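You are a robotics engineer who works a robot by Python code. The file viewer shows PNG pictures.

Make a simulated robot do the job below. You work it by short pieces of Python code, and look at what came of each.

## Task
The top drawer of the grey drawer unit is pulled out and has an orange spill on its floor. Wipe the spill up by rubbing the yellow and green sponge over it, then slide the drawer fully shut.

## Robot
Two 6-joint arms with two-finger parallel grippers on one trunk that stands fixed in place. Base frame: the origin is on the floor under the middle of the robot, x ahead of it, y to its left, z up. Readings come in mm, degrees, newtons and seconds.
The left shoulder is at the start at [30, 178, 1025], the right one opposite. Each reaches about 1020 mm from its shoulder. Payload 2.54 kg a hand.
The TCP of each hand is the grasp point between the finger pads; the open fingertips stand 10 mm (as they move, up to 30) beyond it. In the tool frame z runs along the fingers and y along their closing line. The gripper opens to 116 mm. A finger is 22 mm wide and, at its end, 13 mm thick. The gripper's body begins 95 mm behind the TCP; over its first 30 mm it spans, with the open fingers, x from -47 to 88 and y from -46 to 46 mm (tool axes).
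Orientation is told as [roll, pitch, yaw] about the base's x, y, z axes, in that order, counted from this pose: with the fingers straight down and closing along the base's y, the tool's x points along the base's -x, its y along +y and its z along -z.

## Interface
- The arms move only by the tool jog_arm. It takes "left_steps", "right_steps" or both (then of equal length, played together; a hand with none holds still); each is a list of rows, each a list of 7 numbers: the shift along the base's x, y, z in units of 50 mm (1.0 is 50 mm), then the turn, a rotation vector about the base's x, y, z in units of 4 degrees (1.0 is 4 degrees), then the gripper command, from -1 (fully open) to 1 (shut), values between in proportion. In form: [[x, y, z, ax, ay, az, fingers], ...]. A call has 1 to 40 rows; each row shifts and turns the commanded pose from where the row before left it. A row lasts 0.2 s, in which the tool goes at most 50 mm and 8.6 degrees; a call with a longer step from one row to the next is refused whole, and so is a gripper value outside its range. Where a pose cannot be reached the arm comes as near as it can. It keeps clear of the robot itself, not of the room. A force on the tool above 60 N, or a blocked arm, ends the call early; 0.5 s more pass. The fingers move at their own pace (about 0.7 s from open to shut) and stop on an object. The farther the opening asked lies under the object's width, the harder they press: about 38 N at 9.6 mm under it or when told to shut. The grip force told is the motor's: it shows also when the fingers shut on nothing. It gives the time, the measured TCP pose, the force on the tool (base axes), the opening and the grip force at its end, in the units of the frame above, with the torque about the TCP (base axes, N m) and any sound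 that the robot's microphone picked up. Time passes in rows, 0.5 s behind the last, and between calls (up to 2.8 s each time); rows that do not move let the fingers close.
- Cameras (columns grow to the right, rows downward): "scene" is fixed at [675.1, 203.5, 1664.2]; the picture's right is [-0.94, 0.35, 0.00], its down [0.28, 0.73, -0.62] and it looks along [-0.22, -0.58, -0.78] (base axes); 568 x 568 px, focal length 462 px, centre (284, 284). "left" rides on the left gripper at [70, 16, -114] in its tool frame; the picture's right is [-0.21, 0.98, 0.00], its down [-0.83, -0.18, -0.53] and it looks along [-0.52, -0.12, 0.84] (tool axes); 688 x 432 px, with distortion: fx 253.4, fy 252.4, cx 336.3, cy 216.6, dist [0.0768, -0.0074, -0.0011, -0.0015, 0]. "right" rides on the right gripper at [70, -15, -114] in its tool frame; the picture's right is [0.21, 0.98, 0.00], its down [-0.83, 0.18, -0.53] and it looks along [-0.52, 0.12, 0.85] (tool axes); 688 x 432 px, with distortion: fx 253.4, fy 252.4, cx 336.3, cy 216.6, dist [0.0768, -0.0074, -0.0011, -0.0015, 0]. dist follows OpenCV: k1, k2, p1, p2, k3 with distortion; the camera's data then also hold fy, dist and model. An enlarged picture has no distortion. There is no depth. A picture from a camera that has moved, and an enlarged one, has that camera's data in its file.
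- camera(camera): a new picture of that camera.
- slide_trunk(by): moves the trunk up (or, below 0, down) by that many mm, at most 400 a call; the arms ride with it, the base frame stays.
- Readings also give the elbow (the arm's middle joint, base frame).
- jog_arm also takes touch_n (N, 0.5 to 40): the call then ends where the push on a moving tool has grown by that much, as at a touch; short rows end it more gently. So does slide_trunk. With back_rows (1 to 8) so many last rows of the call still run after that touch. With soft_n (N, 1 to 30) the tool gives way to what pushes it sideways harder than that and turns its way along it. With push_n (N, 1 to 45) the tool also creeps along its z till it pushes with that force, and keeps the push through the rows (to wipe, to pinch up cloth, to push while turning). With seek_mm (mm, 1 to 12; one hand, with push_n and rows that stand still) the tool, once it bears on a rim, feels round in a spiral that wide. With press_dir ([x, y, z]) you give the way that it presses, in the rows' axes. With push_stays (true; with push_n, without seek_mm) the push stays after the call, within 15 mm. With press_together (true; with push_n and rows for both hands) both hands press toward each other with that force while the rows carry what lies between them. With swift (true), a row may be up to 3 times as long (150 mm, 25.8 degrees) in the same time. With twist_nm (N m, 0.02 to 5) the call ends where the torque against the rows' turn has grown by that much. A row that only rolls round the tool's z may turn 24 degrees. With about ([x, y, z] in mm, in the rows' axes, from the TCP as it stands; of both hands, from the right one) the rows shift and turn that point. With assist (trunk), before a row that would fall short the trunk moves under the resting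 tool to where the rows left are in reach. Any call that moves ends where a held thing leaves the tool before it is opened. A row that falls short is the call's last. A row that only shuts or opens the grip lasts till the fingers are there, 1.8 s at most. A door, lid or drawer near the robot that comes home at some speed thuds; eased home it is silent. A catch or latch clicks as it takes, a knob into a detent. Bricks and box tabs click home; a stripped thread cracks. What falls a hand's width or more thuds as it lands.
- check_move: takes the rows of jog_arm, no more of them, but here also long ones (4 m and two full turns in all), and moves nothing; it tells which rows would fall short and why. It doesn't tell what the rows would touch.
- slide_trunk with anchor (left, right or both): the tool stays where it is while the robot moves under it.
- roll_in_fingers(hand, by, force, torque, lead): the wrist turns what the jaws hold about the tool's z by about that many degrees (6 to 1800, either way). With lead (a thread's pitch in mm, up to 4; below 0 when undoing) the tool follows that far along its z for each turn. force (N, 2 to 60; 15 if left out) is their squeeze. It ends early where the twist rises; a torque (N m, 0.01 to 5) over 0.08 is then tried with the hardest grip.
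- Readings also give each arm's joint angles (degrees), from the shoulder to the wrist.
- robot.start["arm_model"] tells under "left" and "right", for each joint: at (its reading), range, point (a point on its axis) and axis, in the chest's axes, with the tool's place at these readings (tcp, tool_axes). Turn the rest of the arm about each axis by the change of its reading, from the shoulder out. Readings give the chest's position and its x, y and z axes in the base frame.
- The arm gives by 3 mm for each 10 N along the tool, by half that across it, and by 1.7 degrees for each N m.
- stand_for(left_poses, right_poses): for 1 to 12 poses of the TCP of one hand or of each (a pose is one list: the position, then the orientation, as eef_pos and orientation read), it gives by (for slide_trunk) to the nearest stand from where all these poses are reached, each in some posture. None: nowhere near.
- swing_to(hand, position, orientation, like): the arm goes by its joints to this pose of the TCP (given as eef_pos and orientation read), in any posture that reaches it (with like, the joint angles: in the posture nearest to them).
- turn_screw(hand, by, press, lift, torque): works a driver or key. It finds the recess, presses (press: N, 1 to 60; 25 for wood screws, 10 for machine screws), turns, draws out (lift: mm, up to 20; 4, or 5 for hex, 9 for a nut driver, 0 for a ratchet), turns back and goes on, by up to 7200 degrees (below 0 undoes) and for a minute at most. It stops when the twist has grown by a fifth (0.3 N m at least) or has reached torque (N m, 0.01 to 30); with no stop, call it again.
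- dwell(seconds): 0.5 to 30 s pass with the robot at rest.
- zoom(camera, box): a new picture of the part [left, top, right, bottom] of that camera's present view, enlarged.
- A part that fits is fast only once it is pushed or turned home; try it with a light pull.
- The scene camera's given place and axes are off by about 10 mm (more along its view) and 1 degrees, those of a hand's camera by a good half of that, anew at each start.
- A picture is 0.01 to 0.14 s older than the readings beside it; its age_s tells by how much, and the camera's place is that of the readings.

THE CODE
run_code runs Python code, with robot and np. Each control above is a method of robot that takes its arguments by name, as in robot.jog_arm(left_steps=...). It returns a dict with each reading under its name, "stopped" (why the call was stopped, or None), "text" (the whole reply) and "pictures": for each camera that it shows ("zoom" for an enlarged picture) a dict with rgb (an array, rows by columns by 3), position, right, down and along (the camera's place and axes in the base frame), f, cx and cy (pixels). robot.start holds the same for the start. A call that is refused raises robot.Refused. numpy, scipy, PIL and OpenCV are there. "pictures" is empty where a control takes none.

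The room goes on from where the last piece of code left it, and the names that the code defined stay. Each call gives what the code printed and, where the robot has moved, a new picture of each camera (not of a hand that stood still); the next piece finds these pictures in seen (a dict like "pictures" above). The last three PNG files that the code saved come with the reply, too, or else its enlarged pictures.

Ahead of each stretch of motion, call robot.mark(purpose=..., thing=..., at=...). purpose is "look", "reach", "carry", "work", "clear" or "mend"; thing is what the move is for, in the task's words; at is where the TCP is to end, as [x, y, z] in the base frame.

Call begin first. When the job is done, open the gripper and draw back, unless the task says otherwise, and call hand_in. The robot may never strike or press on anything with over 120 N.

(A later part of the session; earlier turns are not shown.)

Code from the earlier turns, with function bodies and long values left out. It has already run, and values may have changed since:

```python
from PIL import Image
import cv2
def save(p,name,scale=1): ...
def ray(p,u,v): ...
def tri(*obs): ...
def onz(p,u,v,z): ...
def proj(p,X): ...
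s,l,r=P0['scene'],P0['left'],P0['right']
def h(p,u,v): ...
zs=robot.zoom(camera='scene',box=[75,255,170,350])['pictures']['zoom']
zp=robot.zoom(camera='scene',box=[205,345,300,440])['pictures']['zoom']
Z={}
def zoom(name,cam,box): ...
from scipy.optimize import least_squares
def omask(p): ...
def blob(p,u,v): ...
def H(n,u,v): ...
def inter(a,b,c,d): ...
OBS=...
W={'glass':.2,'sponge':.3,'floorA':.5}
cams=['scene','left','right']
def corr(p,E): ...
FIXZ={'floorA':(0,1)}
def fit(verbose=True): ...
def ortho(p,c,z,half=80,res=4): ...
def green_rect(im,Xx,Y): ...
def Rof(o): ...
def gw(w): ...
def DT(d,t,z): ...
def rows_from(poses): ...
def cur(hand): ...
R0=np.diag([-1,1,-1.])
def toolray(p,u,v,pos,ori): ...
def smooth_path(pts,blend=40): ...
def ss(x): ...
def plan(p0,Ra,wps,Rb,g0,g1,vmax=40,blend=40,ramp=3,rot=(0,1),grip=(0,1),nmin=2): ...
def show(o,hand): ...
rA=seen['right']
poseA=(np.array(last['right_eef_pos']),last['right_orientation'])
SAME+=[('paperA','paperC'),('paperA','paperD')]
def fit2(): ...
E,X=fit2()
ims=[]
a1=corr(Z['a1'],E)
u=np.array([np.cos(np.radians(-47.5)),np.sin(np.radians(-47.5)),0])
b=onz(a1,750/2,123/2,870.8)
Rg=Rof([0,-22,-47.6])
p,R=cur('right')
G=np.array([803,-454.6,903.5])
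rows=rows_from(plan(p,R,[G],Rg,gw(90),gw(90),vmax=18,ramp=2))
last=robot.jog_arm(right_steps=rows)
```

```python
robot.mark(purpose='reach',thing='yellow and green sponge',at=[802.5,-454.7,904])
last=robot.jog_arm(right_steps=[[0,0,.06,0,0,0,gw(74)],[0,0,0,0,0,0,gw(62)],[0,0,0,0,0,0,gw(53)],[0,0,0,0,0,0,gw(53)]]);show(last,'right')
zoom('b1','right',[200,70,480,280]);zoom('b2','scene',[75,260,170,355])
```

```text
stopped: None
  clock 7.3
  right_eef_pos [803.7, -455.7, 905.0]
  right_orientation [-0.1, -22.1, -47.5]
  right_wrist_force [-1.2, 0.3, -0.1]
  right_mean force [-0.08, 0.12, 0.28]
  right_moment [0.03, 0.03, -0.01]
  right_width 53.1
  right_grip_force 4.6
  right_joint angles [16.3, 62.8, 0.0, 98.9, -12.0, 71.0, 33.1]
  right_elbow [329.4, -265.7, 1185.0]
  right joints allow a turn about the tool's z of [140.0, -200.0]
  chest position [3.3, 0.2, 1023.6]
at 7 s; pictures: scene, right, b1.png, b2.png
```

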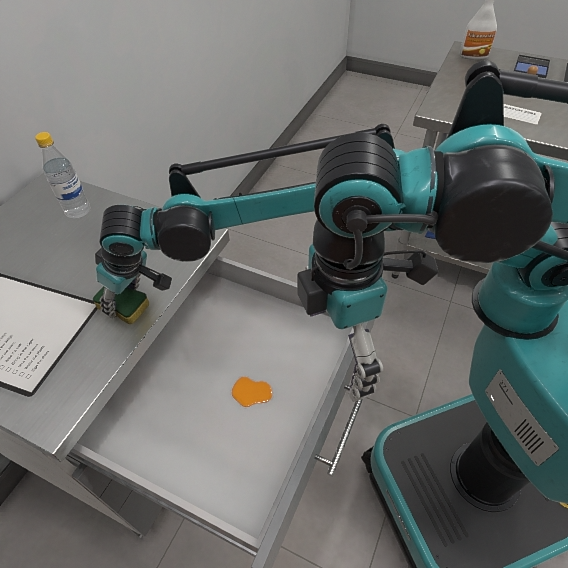

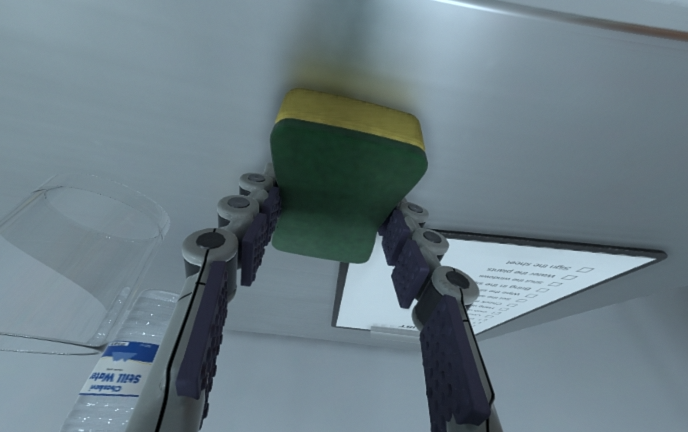

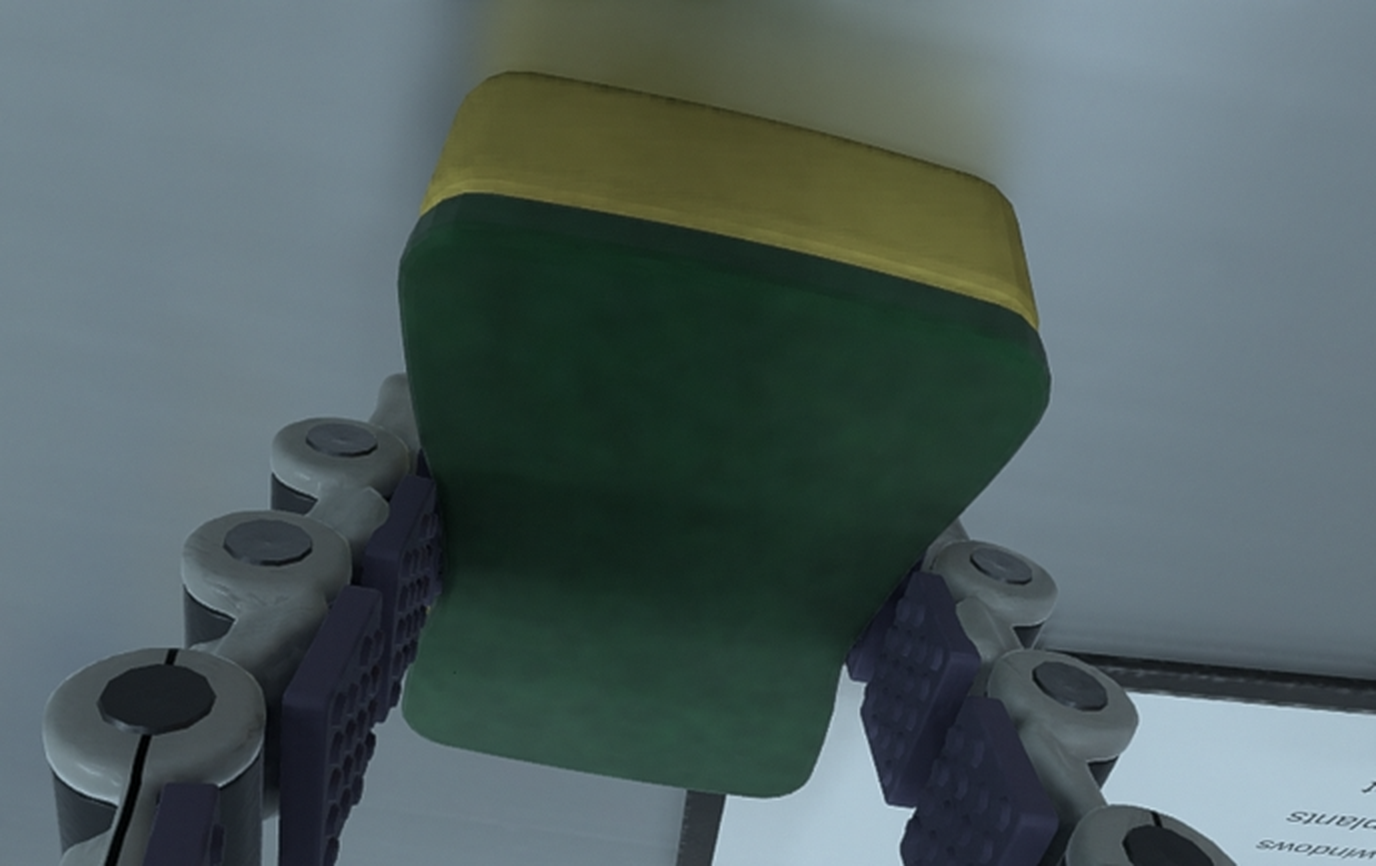

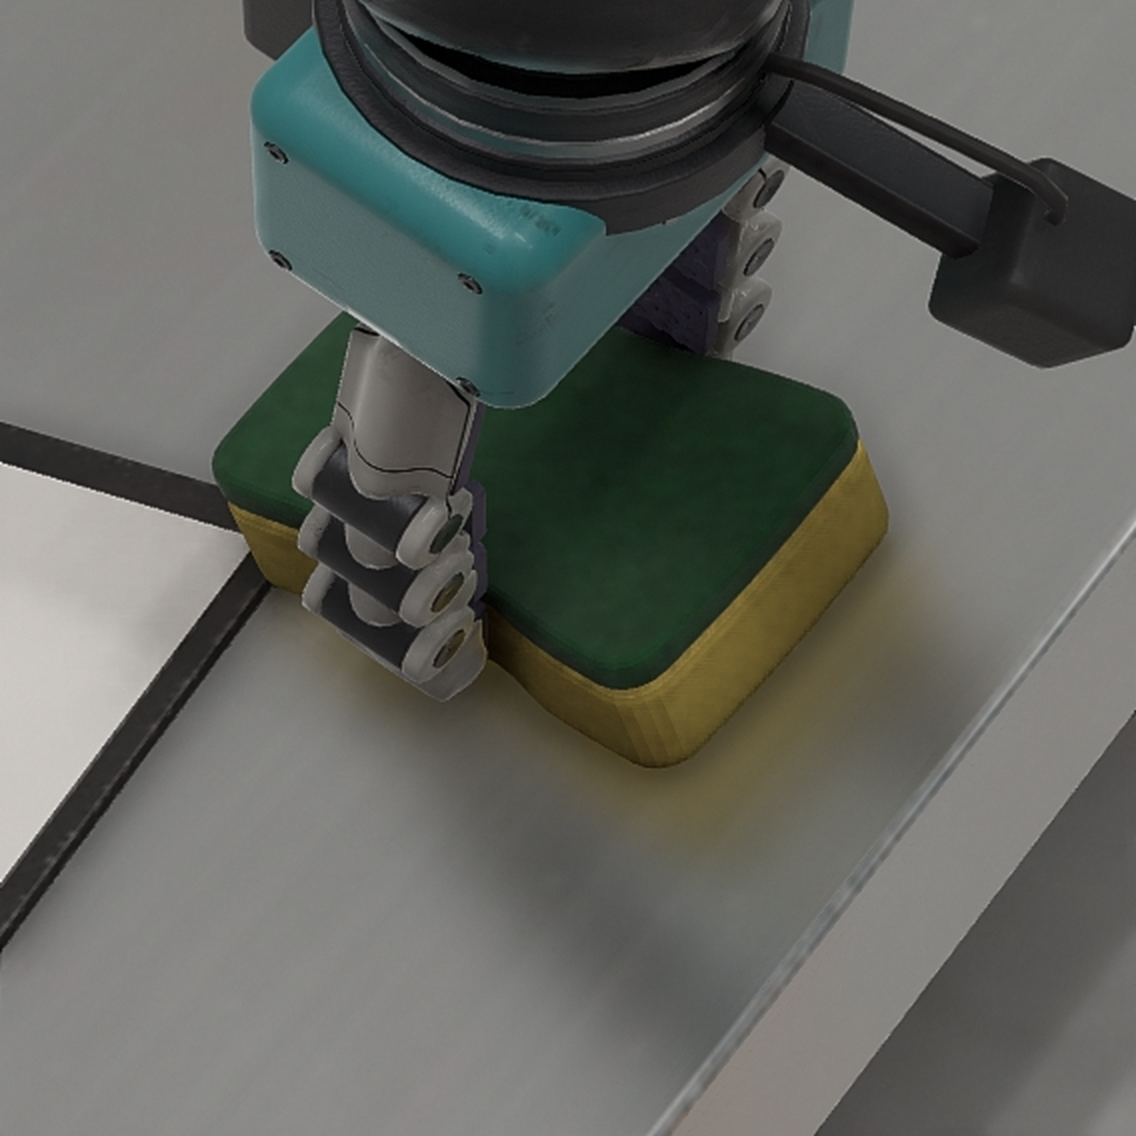

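```python
last=robot.jog_arm(right_steps=[[0,0,.02,0,0,0,gw(41)],[0,0,0,0,0,0,gw(41)]]);show(last,'right')
zoom('b1','right',[200,70,480,280]);zoom('b2','scene',[75,260,170,355])
th=np.radians(-45.2);D=np.array([np.cos(th),np.sin(th),0]);T=np.array([-D[1],D[0],0])
im,Xx,Y=ortho(zp,X['spill'],X['spill'][2]);m=omask({'rgb':im})>0;SP=np.stack([Xx[m],Y[m]],1)
print('spill D',(SP@D[:2]).min(),(SP@D[:2]).max(),'T',(SP@T[:2]).min(),(SP@T[:2]).max())
for n in X:print(n,round(X[n]@D,1),round(X[n]@T,1),round(X[n][2],1))
```

```text
stopped: None
  clock 8.1
  right_eef_pos [803.1, -454.7, 906.4]
  right_orientation [0.1, -22.3, -47.5]
  right_wrist_force [-1.1, 0.1, -0.1]
  right_moment [-0.01, 0.0, 0.03]
  right_width 43.2
  right_grip_force 7.9
  right_joint angles [16.4, 62.3, 0.0, 99.3, -12.0, 70.7, 33.1]
  right_elbow [328.1, -264.7, 1187.8]
  right joints allow a turn about the tool's z of [140.0, -200.0]
  chest position [3.2, 0.2, 1023.6]
spill D 552.3956201667454 640.0824975079687 T 218.9214009518502 289.53200588624543
paperA 921.3 481.9 875.4
box1 949.9 459.9 875.8
paperB 1216.6 513.5 875.5
topP 807.3 551.5 870.8
topPb 806.9 552.2 833.7
topM 807.5 -42.6 870.7
topMb 807.0 -43.2 833.7
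hP 379.1 351.7 763.7
hM 378.8 153.6 763.6
postP 415.8 333.0 763.8
postM 416.3 173.4 763.6
spill 597.6 252.2 729.4
floorA 210.9 385.4 0.0
screw 278.9 51.6 240.5
innerP 446.2 507.6 799.0
panelP 433.2 549.6 829.5
glass 966.7 93.3 960.6
sponge 891.6 249.9 900.6
paperC 1239.2 305.0 875.3
paperD 943.0 272.4 875.5
f1 863.2 206.5 937.3
f2 883.6 205.8 945.6
at 8 s; pictures: scene, right, b1.png, b2.png
```

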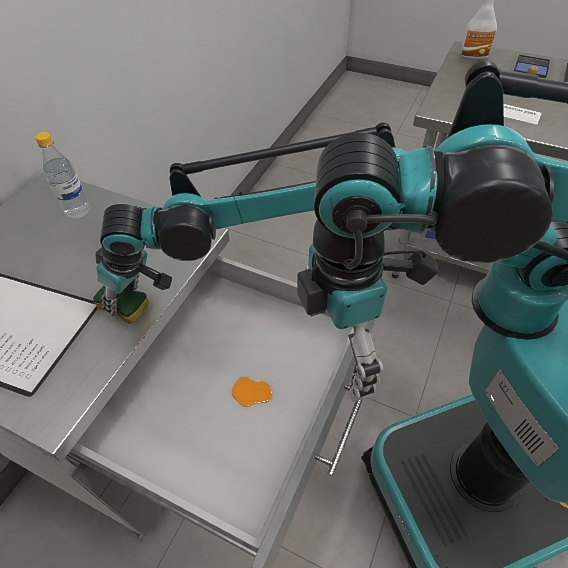

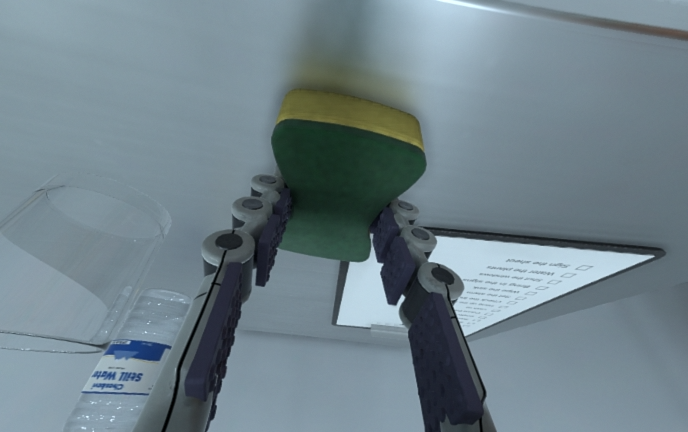

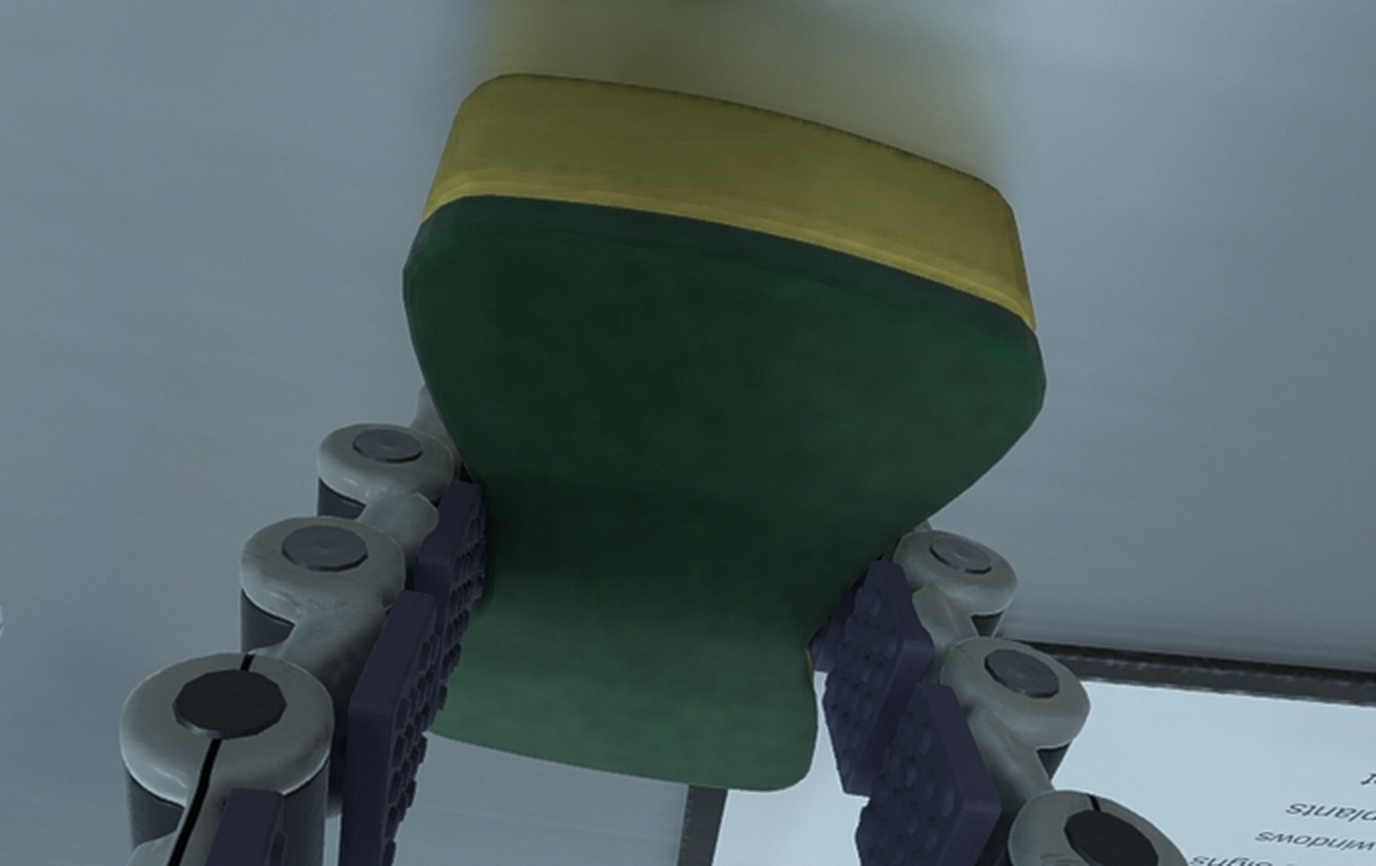

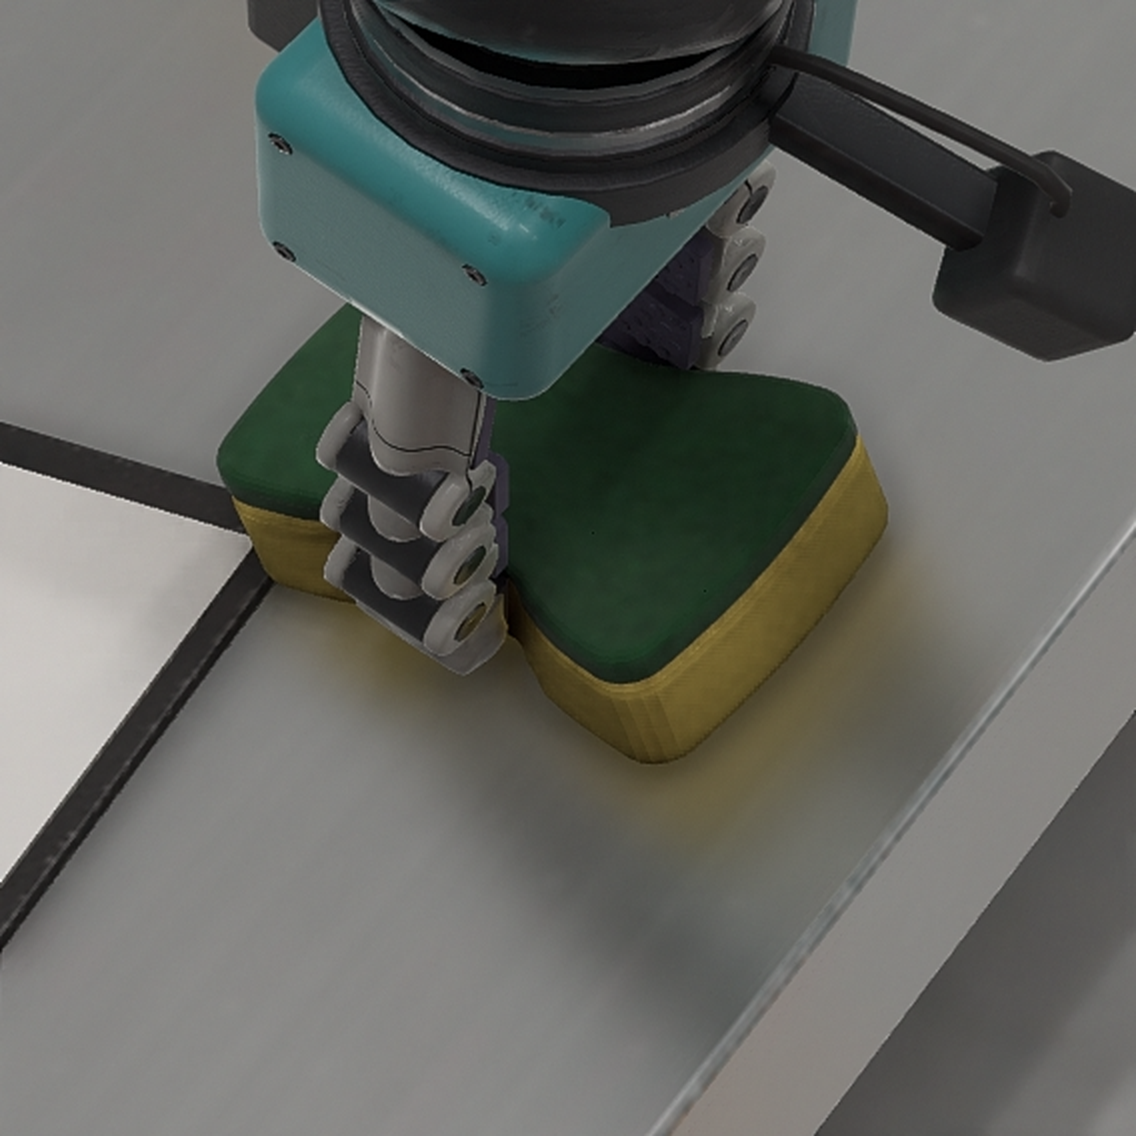

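```python
GR=cur('right')
q=onz(corr(Z['l1'],E),610,236,0);print('shelf foot line',q,q@D,q@T)
q=tri((corr(l,E),1086/2,437/2),(corr(r,E),1326/2,566/2));print(q)
q=tri((corr(l,E),1156/2,124/2),(corr(r,E),1110/2,424/2));print('teal box',q,q[0]@T)
pl,Rl=cur('left');LP=np.array([450,230,1159.])
lrows=rows_from(plan(pl,Rl,[LP],Rl,-1,-1,vmax=45,ramp=2))
print(len(lrows),robot.check_move(left_steps=lrows)['text'],LP@T)
p,R=cur('right');Rw=Rof([0,-22.2,-45.2]);gs=gw(35)
W0=DT(592,178,780)
crows=rows_from(plan(p,R,[p+[-8,8,55],DT(650,195,950),W0],Rw,gs,gs,vmax=38,blend=[28,90],ramp=3))
print(len(crows),robot.check_move(right_steps=crows)['text'])
```

```text
shelf foot line [837.9 540.3   0. ] 207.0319355778136 975.263183787281
(array([ 458.4,   38. , 1111.1]), [92.2, 92.2])
teal box (array([652.6, 762.5, 215. ]), [0.8, 0.8]) 1000.3494477609745
9 every row is in reach 481.3726997330612
15 every row is in reach
at 8 s; pictures: scene
```

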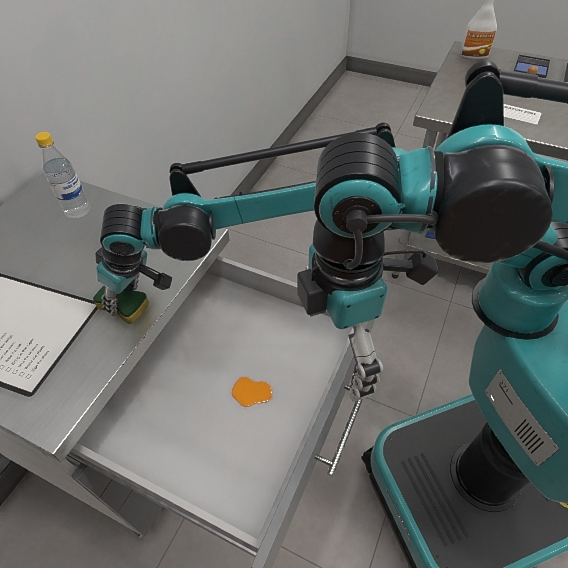

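```python
robot.mark(purpose='clear',thing='top drawer',at=list(LP))
last=robot.jog_arm(left_steps=lrows);show(last,'left')
if not last['stopped']:
    robot.mark(purpose='carry',thing='yellow and green sponge',at=list(W0))
    last=robot.jog_arm(right_steps=crows);show(last,'right')
    p,R=cur('right');print(p@D,p@T)
    zoom('c1','scene',[170,260,400,490])
```

```text
stopped: None
  clock 10.4
  left_eef_pos [449.9, 230.8, 1159.5]
  left_orientation [0.0, 0.1, 0.0]
  left_wrist_force [-0.2, -0.3, 0.3]
  left_moment [-0.02, 0.01, 0.0]
  left_width 116.0
  left_grip_force 0.0
  left_joint angles [7.3, -0.9, 0.0, 85.1, 0.1, 89.9, -7.3]
  left_elbow [24.6, 178.8, 1379.3]
  left joints allow a turn about the tool's z of [160.0, -180.0]
  chest position [3.3, -0.9, 1024.4]
stopped: None
  clock 14.6
  right_eef_pos [540.5, -295.3, 780.5]
  right_orientation [-0.3, -22.3, -45.3]
  right_wrist_force [-0.4, -0.5, -0.2]
  right_moment [0.0, -0.01, 0.0]
  right_width 37.7
  right_grip_force 8.7
  right_joint angles [6.4, 37.0, 0.0, 155.6, -14.6, 72.9, 41.1]
  right_elbow [240.0, -200.8, 1306.5]
  right joints allow a turn about the tool's z of [130.0, -210.0]
  chest position [2.3, -0.3, 1024.1]
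590.3910289845576 175.4445008957401
at 15 s; pictures: scene, right, left, c1.png
```

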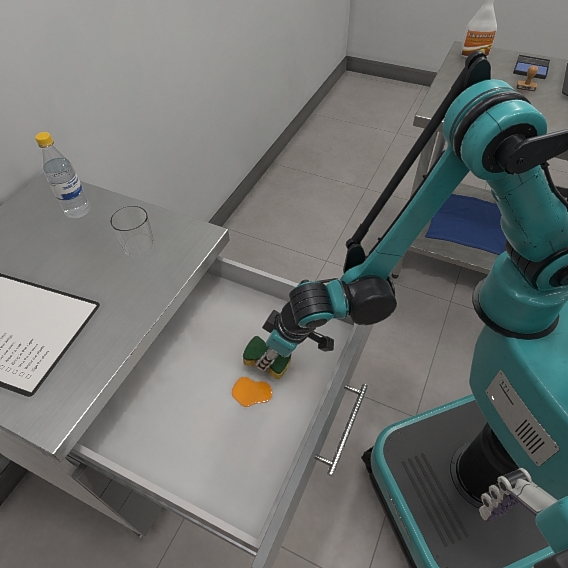

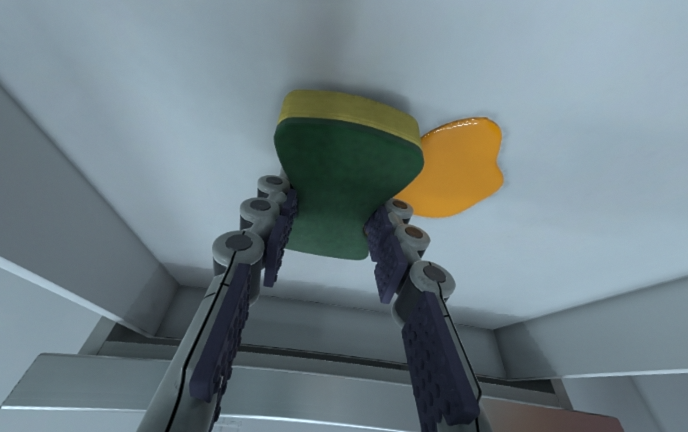

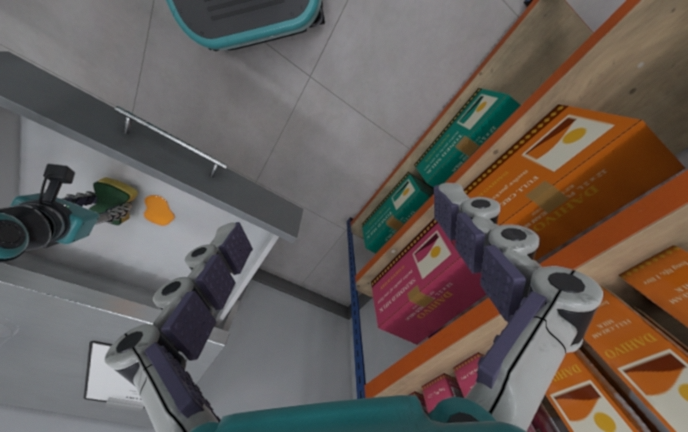

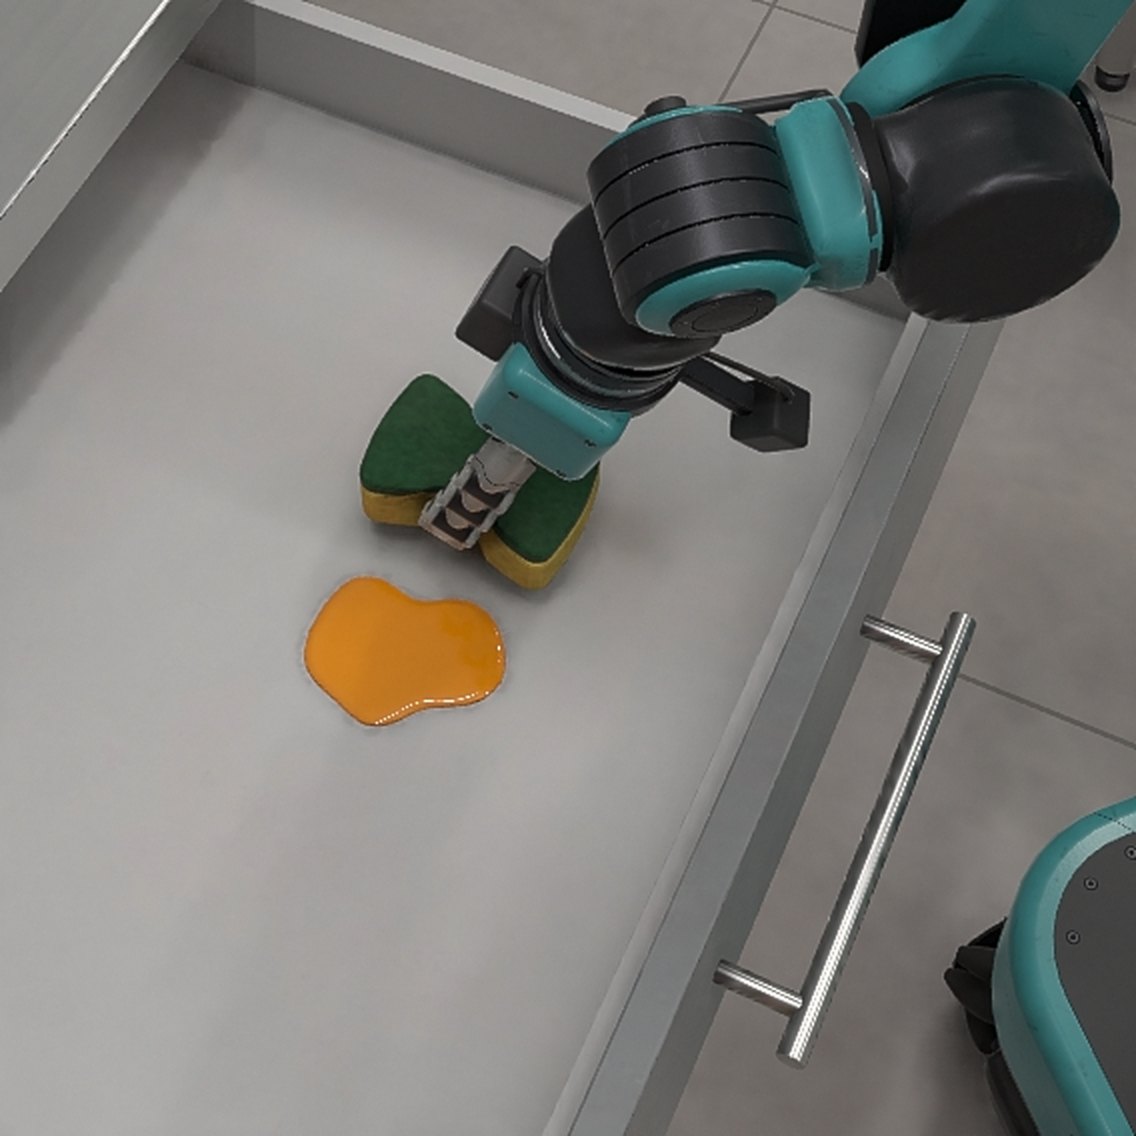

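```python
rB=seen['right'];rB['cam']='right'
im,Xx,Y=ortho(rB,X['spill'],X['spill'][2]);m=omask({'rgb':im})>0;SP=np.stack([Xx[m],Y[m]],1)
print('spill D',(SP@D[:2]).min(),(SP@D[:2]).max(),'T',(SP@T[:2]).min(),(SP@T[:2]).max())
p,R=cur('right')
robot.mark(purpose='work',thing='orange spill',at=[p[0],p[1],762])
rows=[[0,0,-dz/50,0,0,0,gs] for dz in (4,4,3,2,2,1.5,1.5,1,1,1,1,1)]
last=robot.jog_arm(right_steps=rows,touch_n=2.5);show(last,'right')
```

```text
spill D 553.6386030873275 640.416302638302 T 219.9598402921471 287.5893252822726
stopped: stopped in row 8 (right hand): the force on the tool changed by as much as was asked; the commanded pose now lies on the row's line, as far along as the tool got
  clock 16.7
  right_eef_pos [542.6, -294.0, 763.5]
  right_orientation [-0.3, -22.3, -45.3]
  right_wrist_force [0.0, 0.2, 0.8]
  right_moment [0.01, -0.01, -0.01]
  right_width 37.7
  right_grip_force 8.9
  right_joint angles [6.3, 40.0, 0.0, 158.2, -14.6, 72.9, 41.2]
  right_elbow [254.0, -202.4, 1297.4]
  right joints allow a turn about the tool's z of [130.0, -210.0]
  chest position [2.3, -0.3, 1024.1]
at 17 s; pictures: scene, right
```

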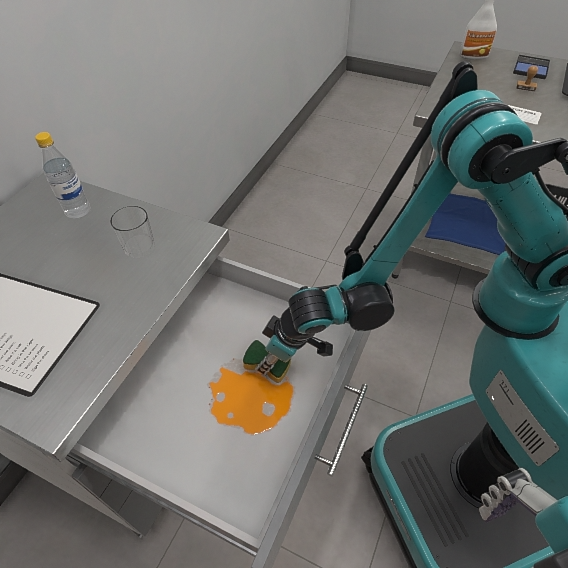

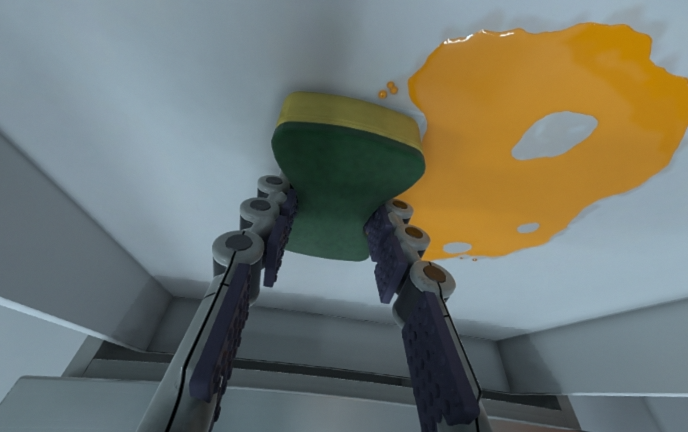

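```python
ZF=729.4
def planview(p,z=ZF,res=2):
    p=corr(p,E);d=np.arange(830,370,-1/res);t=np.arange(540,-30,-1/res)
    Tt,Dd=np.meshgrid(t,d)
    Pn=Dd[...,None]*D+Tt[...,None]*T+np.array([0,0,z])-p['position']
    C=np.stack([Pn@p['right'],Pn@p['down'],Pn@p['along']],-1)
    bad=C[...,2]<5;C[bad]=[1000,1000,10]
    x,y=C[...,0]/C[...,2],C[...,1]/C[...,2]
    if p.get('dist') is not None:
        k1,k2,p1,p2,_=p['dist'];r2=x*x+y*y;k=1+k1*r2+k2*r2*r2;bad|=r2>3
        x,y=x*k+2*p1*x*y+p2*(r2+2*x*x),y*k+p1*(r2+2*y*y)+2*p2*x*y
    U=p['cx']+p['f']*x;V=p['cy']+p.get('fy',p['f'])*y;U[bad]=-10
    im=cv2.remap(np.asarray(p['rgb']).astype('uint8'),U.astype('f4'),V.astype('f4'),cv2.INTER_LINEAR)
    m=omask({'rgb':im});im=im.copy()
    for a in range(400,830,50):
        yy=int((830-a)*res);cv2.line(im,(0,yy),(im.shape[1],yy),(70,70,200),1);cv2.putText(im,'D%d'%a,(2,yy-3),0,.45,(0,0,255),1)
    for a in range(0,540,50):
        xx=int((540-a)*res);cv2.line(im,(xx,0),(xx,im.shape[0]),(70,70,200),1);cv2.putText(im,'T%d'%a,(xx+2,12),0,.45,(0,0,255),1)
    return im,m,Dd,Tt
def look(save_left=True):
    a=zoom('c1','scene',[130,270,370,510]);b=robot.zoom(camera='left',box=[40,110,270,300])['pictures']['zoom'];b['cam']='left';Z['cl']=b
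    for nm,p in(('pv_s',a),('pv_l',b)):
        im,m,Dd,Tt=planview(p)
        if nm=='pv_s' or save_left:Image.fromarray(im).save(nm+'.png')
        n,lab,st,c=cv2.connectedComponentsWithStats(m)
        print(nm,[(int(st[k,4]/4),int(Dd[lab==k].min()),int(Dd[lab==k].max()),int(Tt[lab==k].min()),int(Tt[lab==k].max())) for k in range(1,n) if st[k,4]>8])
look()
```

```text
pv_s [(20184, 504, 694, 186, 345), (4, 646, 648, 254, 256), (11, 598, 601, 194, 197), (2, 587, 588, 193, 195), (524, 549, 583, 149, 210), (10, 543, 546, 187, 190)]
pv_l [(19418, 511, 694, 193, 344), (12, 602, 606, 204, 207), (884, 552, 593, 160, 209), (13, 565, 570, 140, 145), (6, 562, 566, 150, 152), (9, 559, 566, 142, 147), (2, 562, 564, 154, 155), (2, 559, 560, 149, 151), (4, 544, 546, 188, 189)]
at 19 s; pictures: c1.png, pv_s.png, pv_l.png
```

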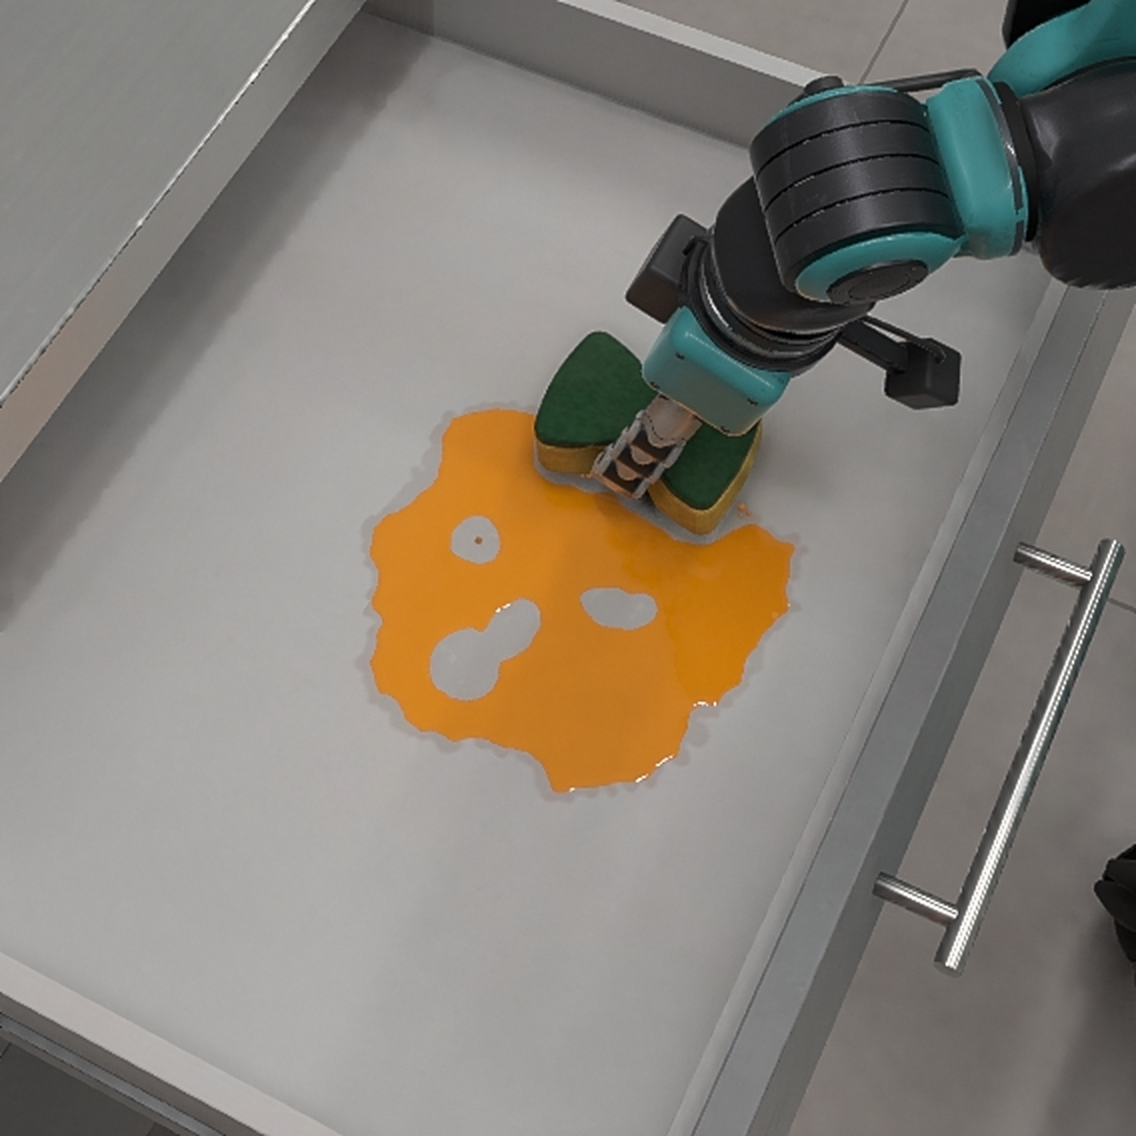

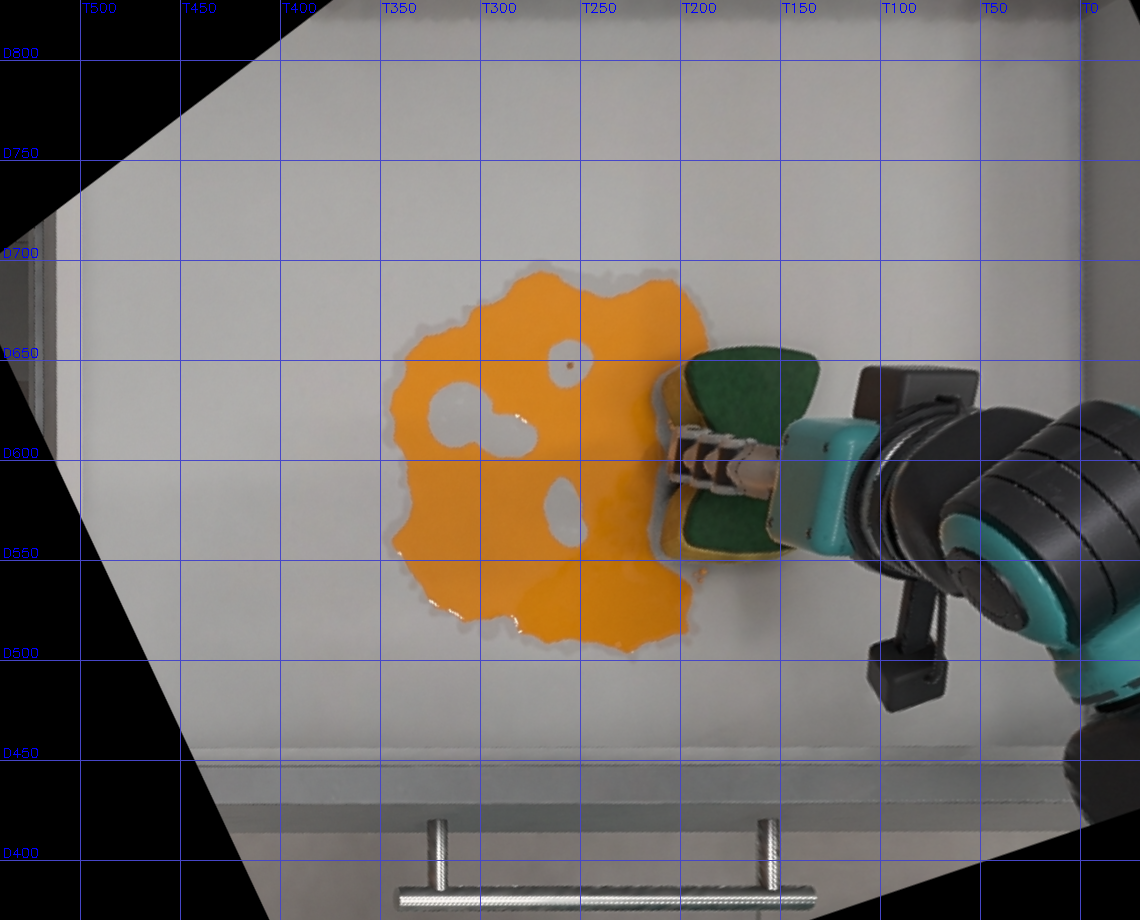

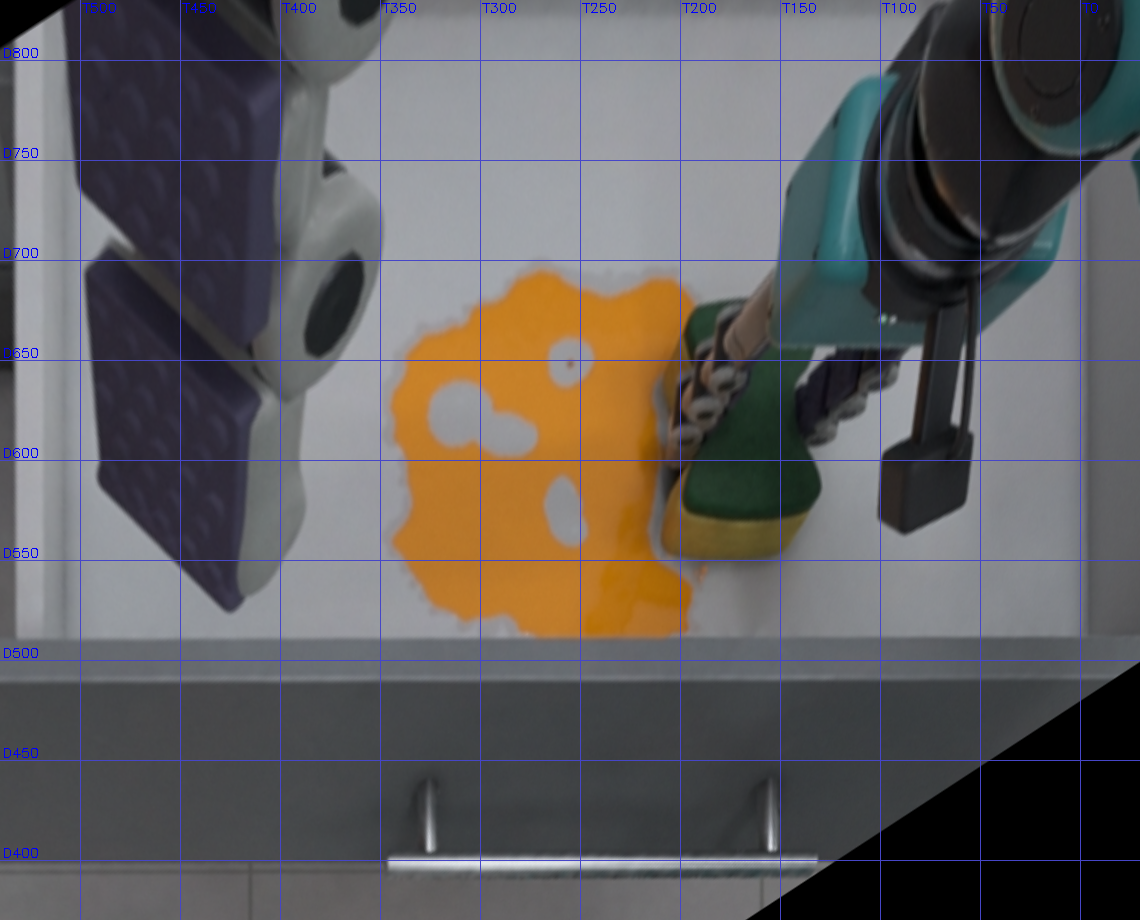

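```python
p,R=cur('right');zw=p[2]
e=DT(655,365,zw)
rows=rows_from(plan(p,R,[DT(664,168,zw),e],R,gs,gs,vmax=14,blend=28,ramp=2))
print(len(rows),robot.check_move(right_steps=rows)['text'])
robot.mark(purpose='work',thing='orange spill',at=list(e))
last=robot.jog_arm(right_steps=rows,push_n=3,press_dir=[0,0,-1]);show(last,'right')
p,R=cur('right');print(p@D,p@T)
look(False)
```

```text
21 every row is in reach
stopped: None
  clock 23.5
  right_eef_pos [720.9, -208.8, 763.2]
  right_orientation [-0.4, -22.3, -45.2]
  right_wrist_force [-1.5, -0.9, 2.2]
  right_moment [-0.06, 0.05, 0.02]
  right_width 37.7
  right_grip_force 9.5
  right_joint angles [-3.4, 56.1, 0.0, 134.8, -17.3, 75.6, 50.9]
  right_elbow [323.3, -159.8, 1219.9]
  right joints allow a turn about the tool's z of [120.0, -220.0]
  chest position [2.6, 0.0, 1024.1]
656.1291717515809 364.4019209287794
pv_s [(11, 698, 708, 389, 392), (398, 613, 631, 331, 393), (10, 608, 611, 358, 361), (6, 606, 609, 354, 356), (7017, 502, 607, 218, 347)]
pv_l [(951, 616, 643, 330, 387), (12796, 512, 617, 191, 346)]
at 24 s; pictures: scene, right, c1.png, pv_s.png
```

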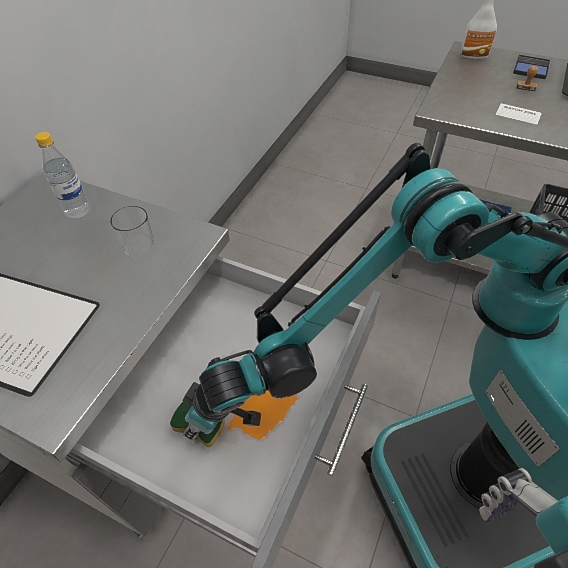

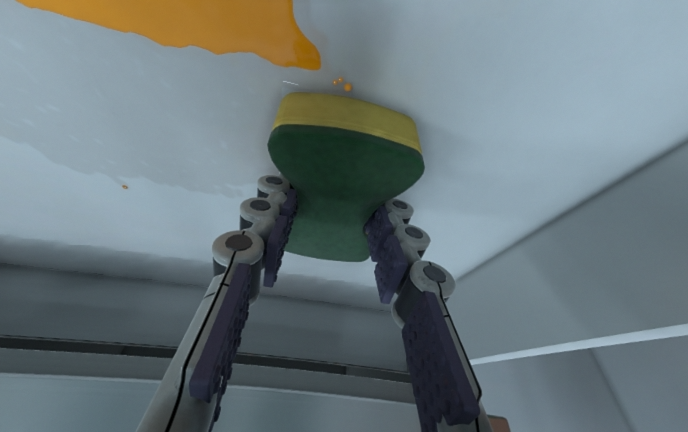

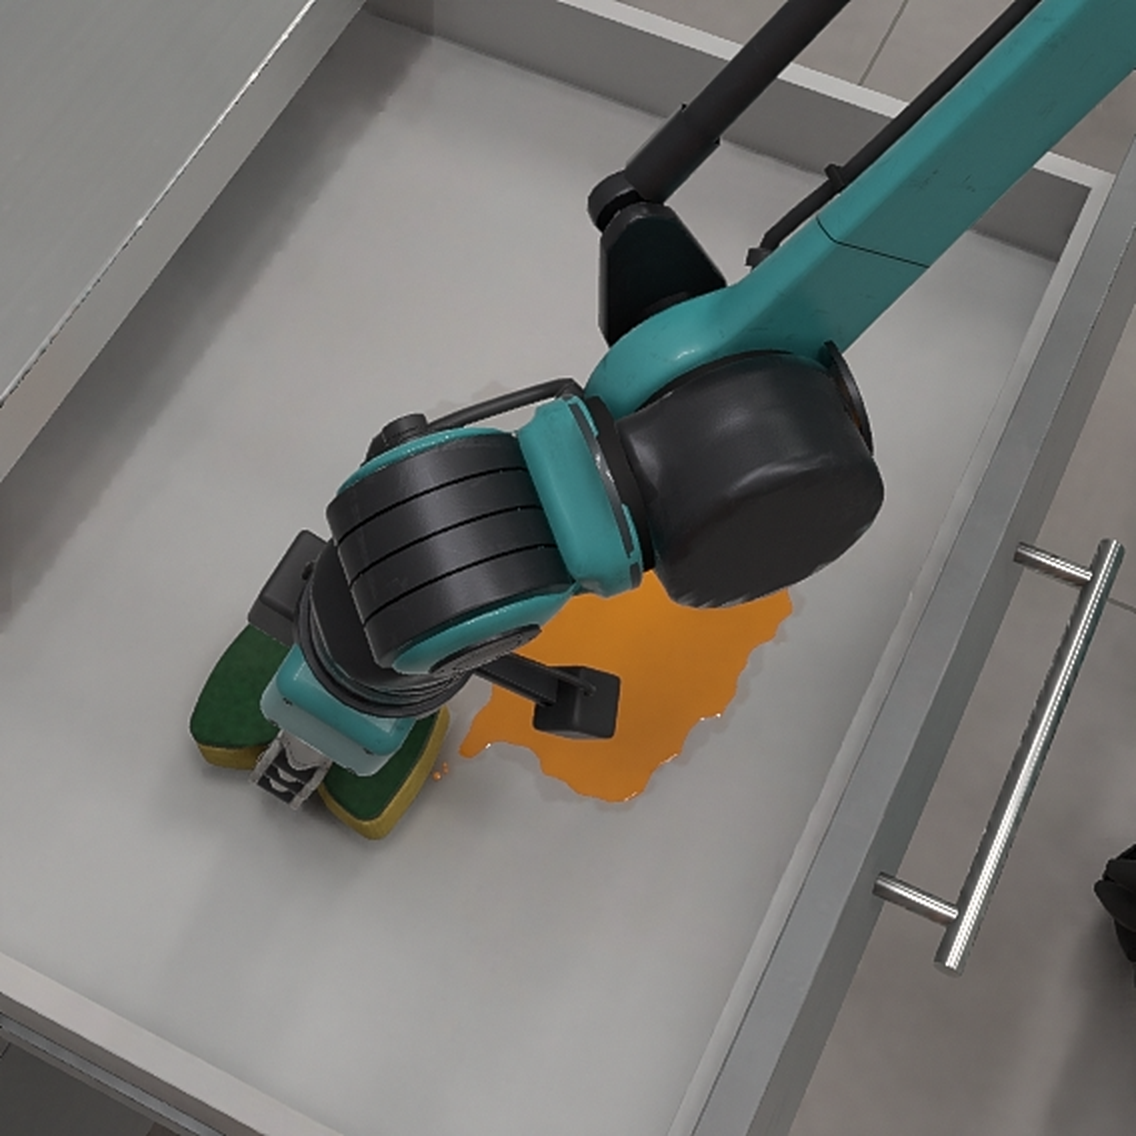

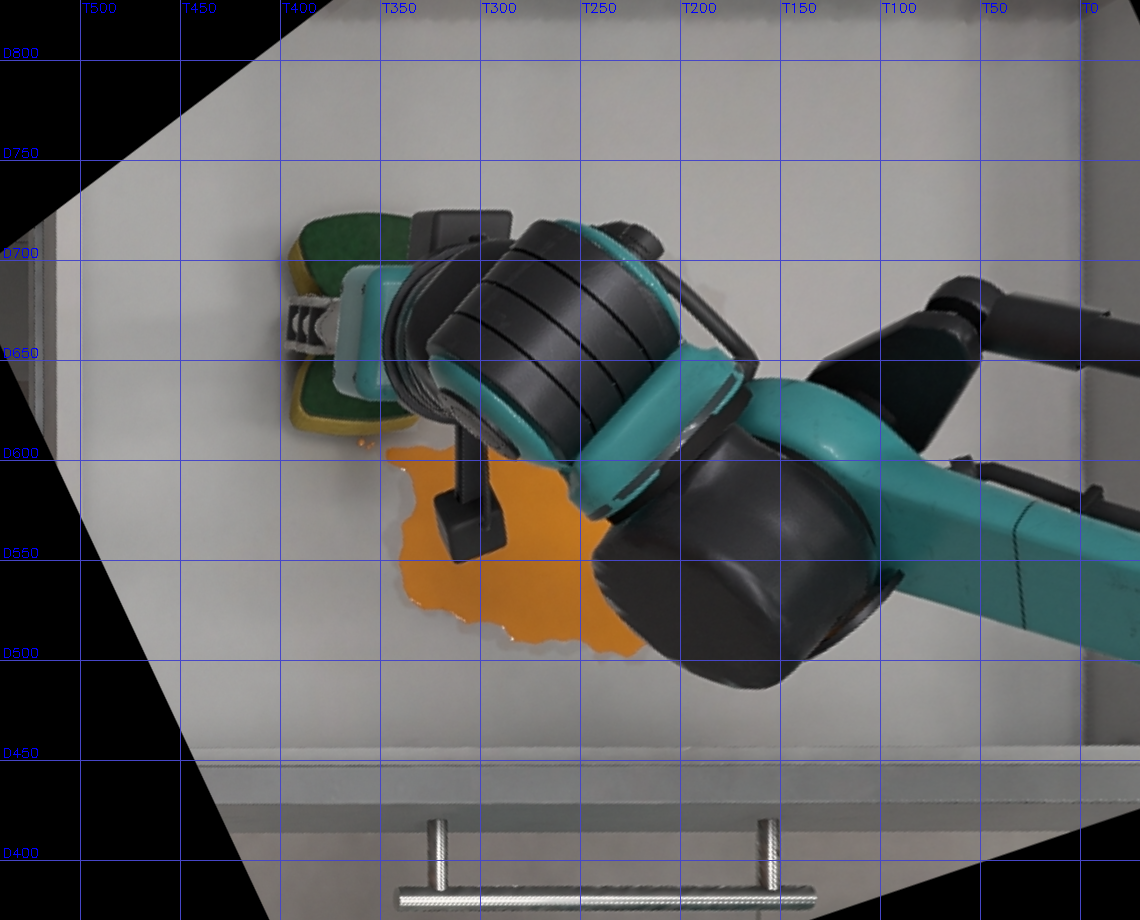

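```python
rC=seen['right'];rC['cam']='right';q=onz(corr(rC,E),124,186,ZF);print('drop',q@D,q@T)
p,R=cur('right');zw=p[2]
e=DT(578,160,zw)
rows=rows_from(plan(p,R,[DT(582,380,zw),e],R,gs,gs,vmax=13,blend=28,ramp=2))
print(len(rows),robot.check_move(right_steps=rows)['text'])
robot.mark(purpose='work',thing='orange spill',at=list(e))
last=robot.jog_arm(right_steps=rows,push_n=3,press_dir=[0,0,-1]);show(last,'right')
p,R=cur('right');print(p@D,p@T)
look(False);save(Z['cl'],'cl.png',2)
```

```text
drop 711.8930615315062 230.38688969491992
24 every row is in reach
stopped: None
  clock 29.5
  right_eef_pos [521.0, -297.2, 762.4]
  right_orientation [-0.3, -22.3, -45.2]
  right_wrist_force [0.1, 0.2, 2.0]
  right_moment [0.02, -0.02, -0.04]
  right_width 37.7
  right_grip_force 9.0
  right_joint angles [7.1, 38.8, 0.0, 161.4, -14.3, 72.6, 40.4]
  right_elbow [248.3, -205.7, 1299.9]
  right joints allow a turn about the tool's z of [130.0, -210.0]
  chest position [2.2, -0.2, 1024.1]
577.9988462896869 160.26906653434716
pv_s [(3, 637, 638, 245, 246), (2, 635, 637, 203, 204), (6, 632, 636, 222, 224), (4, 630, 632, 196, 198), (165, 610, 631, 178, 190), (460, 534, 564, 136, 192), (3707, 494, 537, 180, 340), (5, 508, 511, 305, 308), (2, 505, 507, 287, 288)]
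pv_l [(54, 628, 643, 180, 187), (688, 538, 576, 155, 192), (4, 546, 550, 153, 155), (8, 545, 548, 144, 147), (2688, 511, 537, 179, 340)]
at 30 s; pictures: scene, right, c1.png, pv_s.png, cl.png
```

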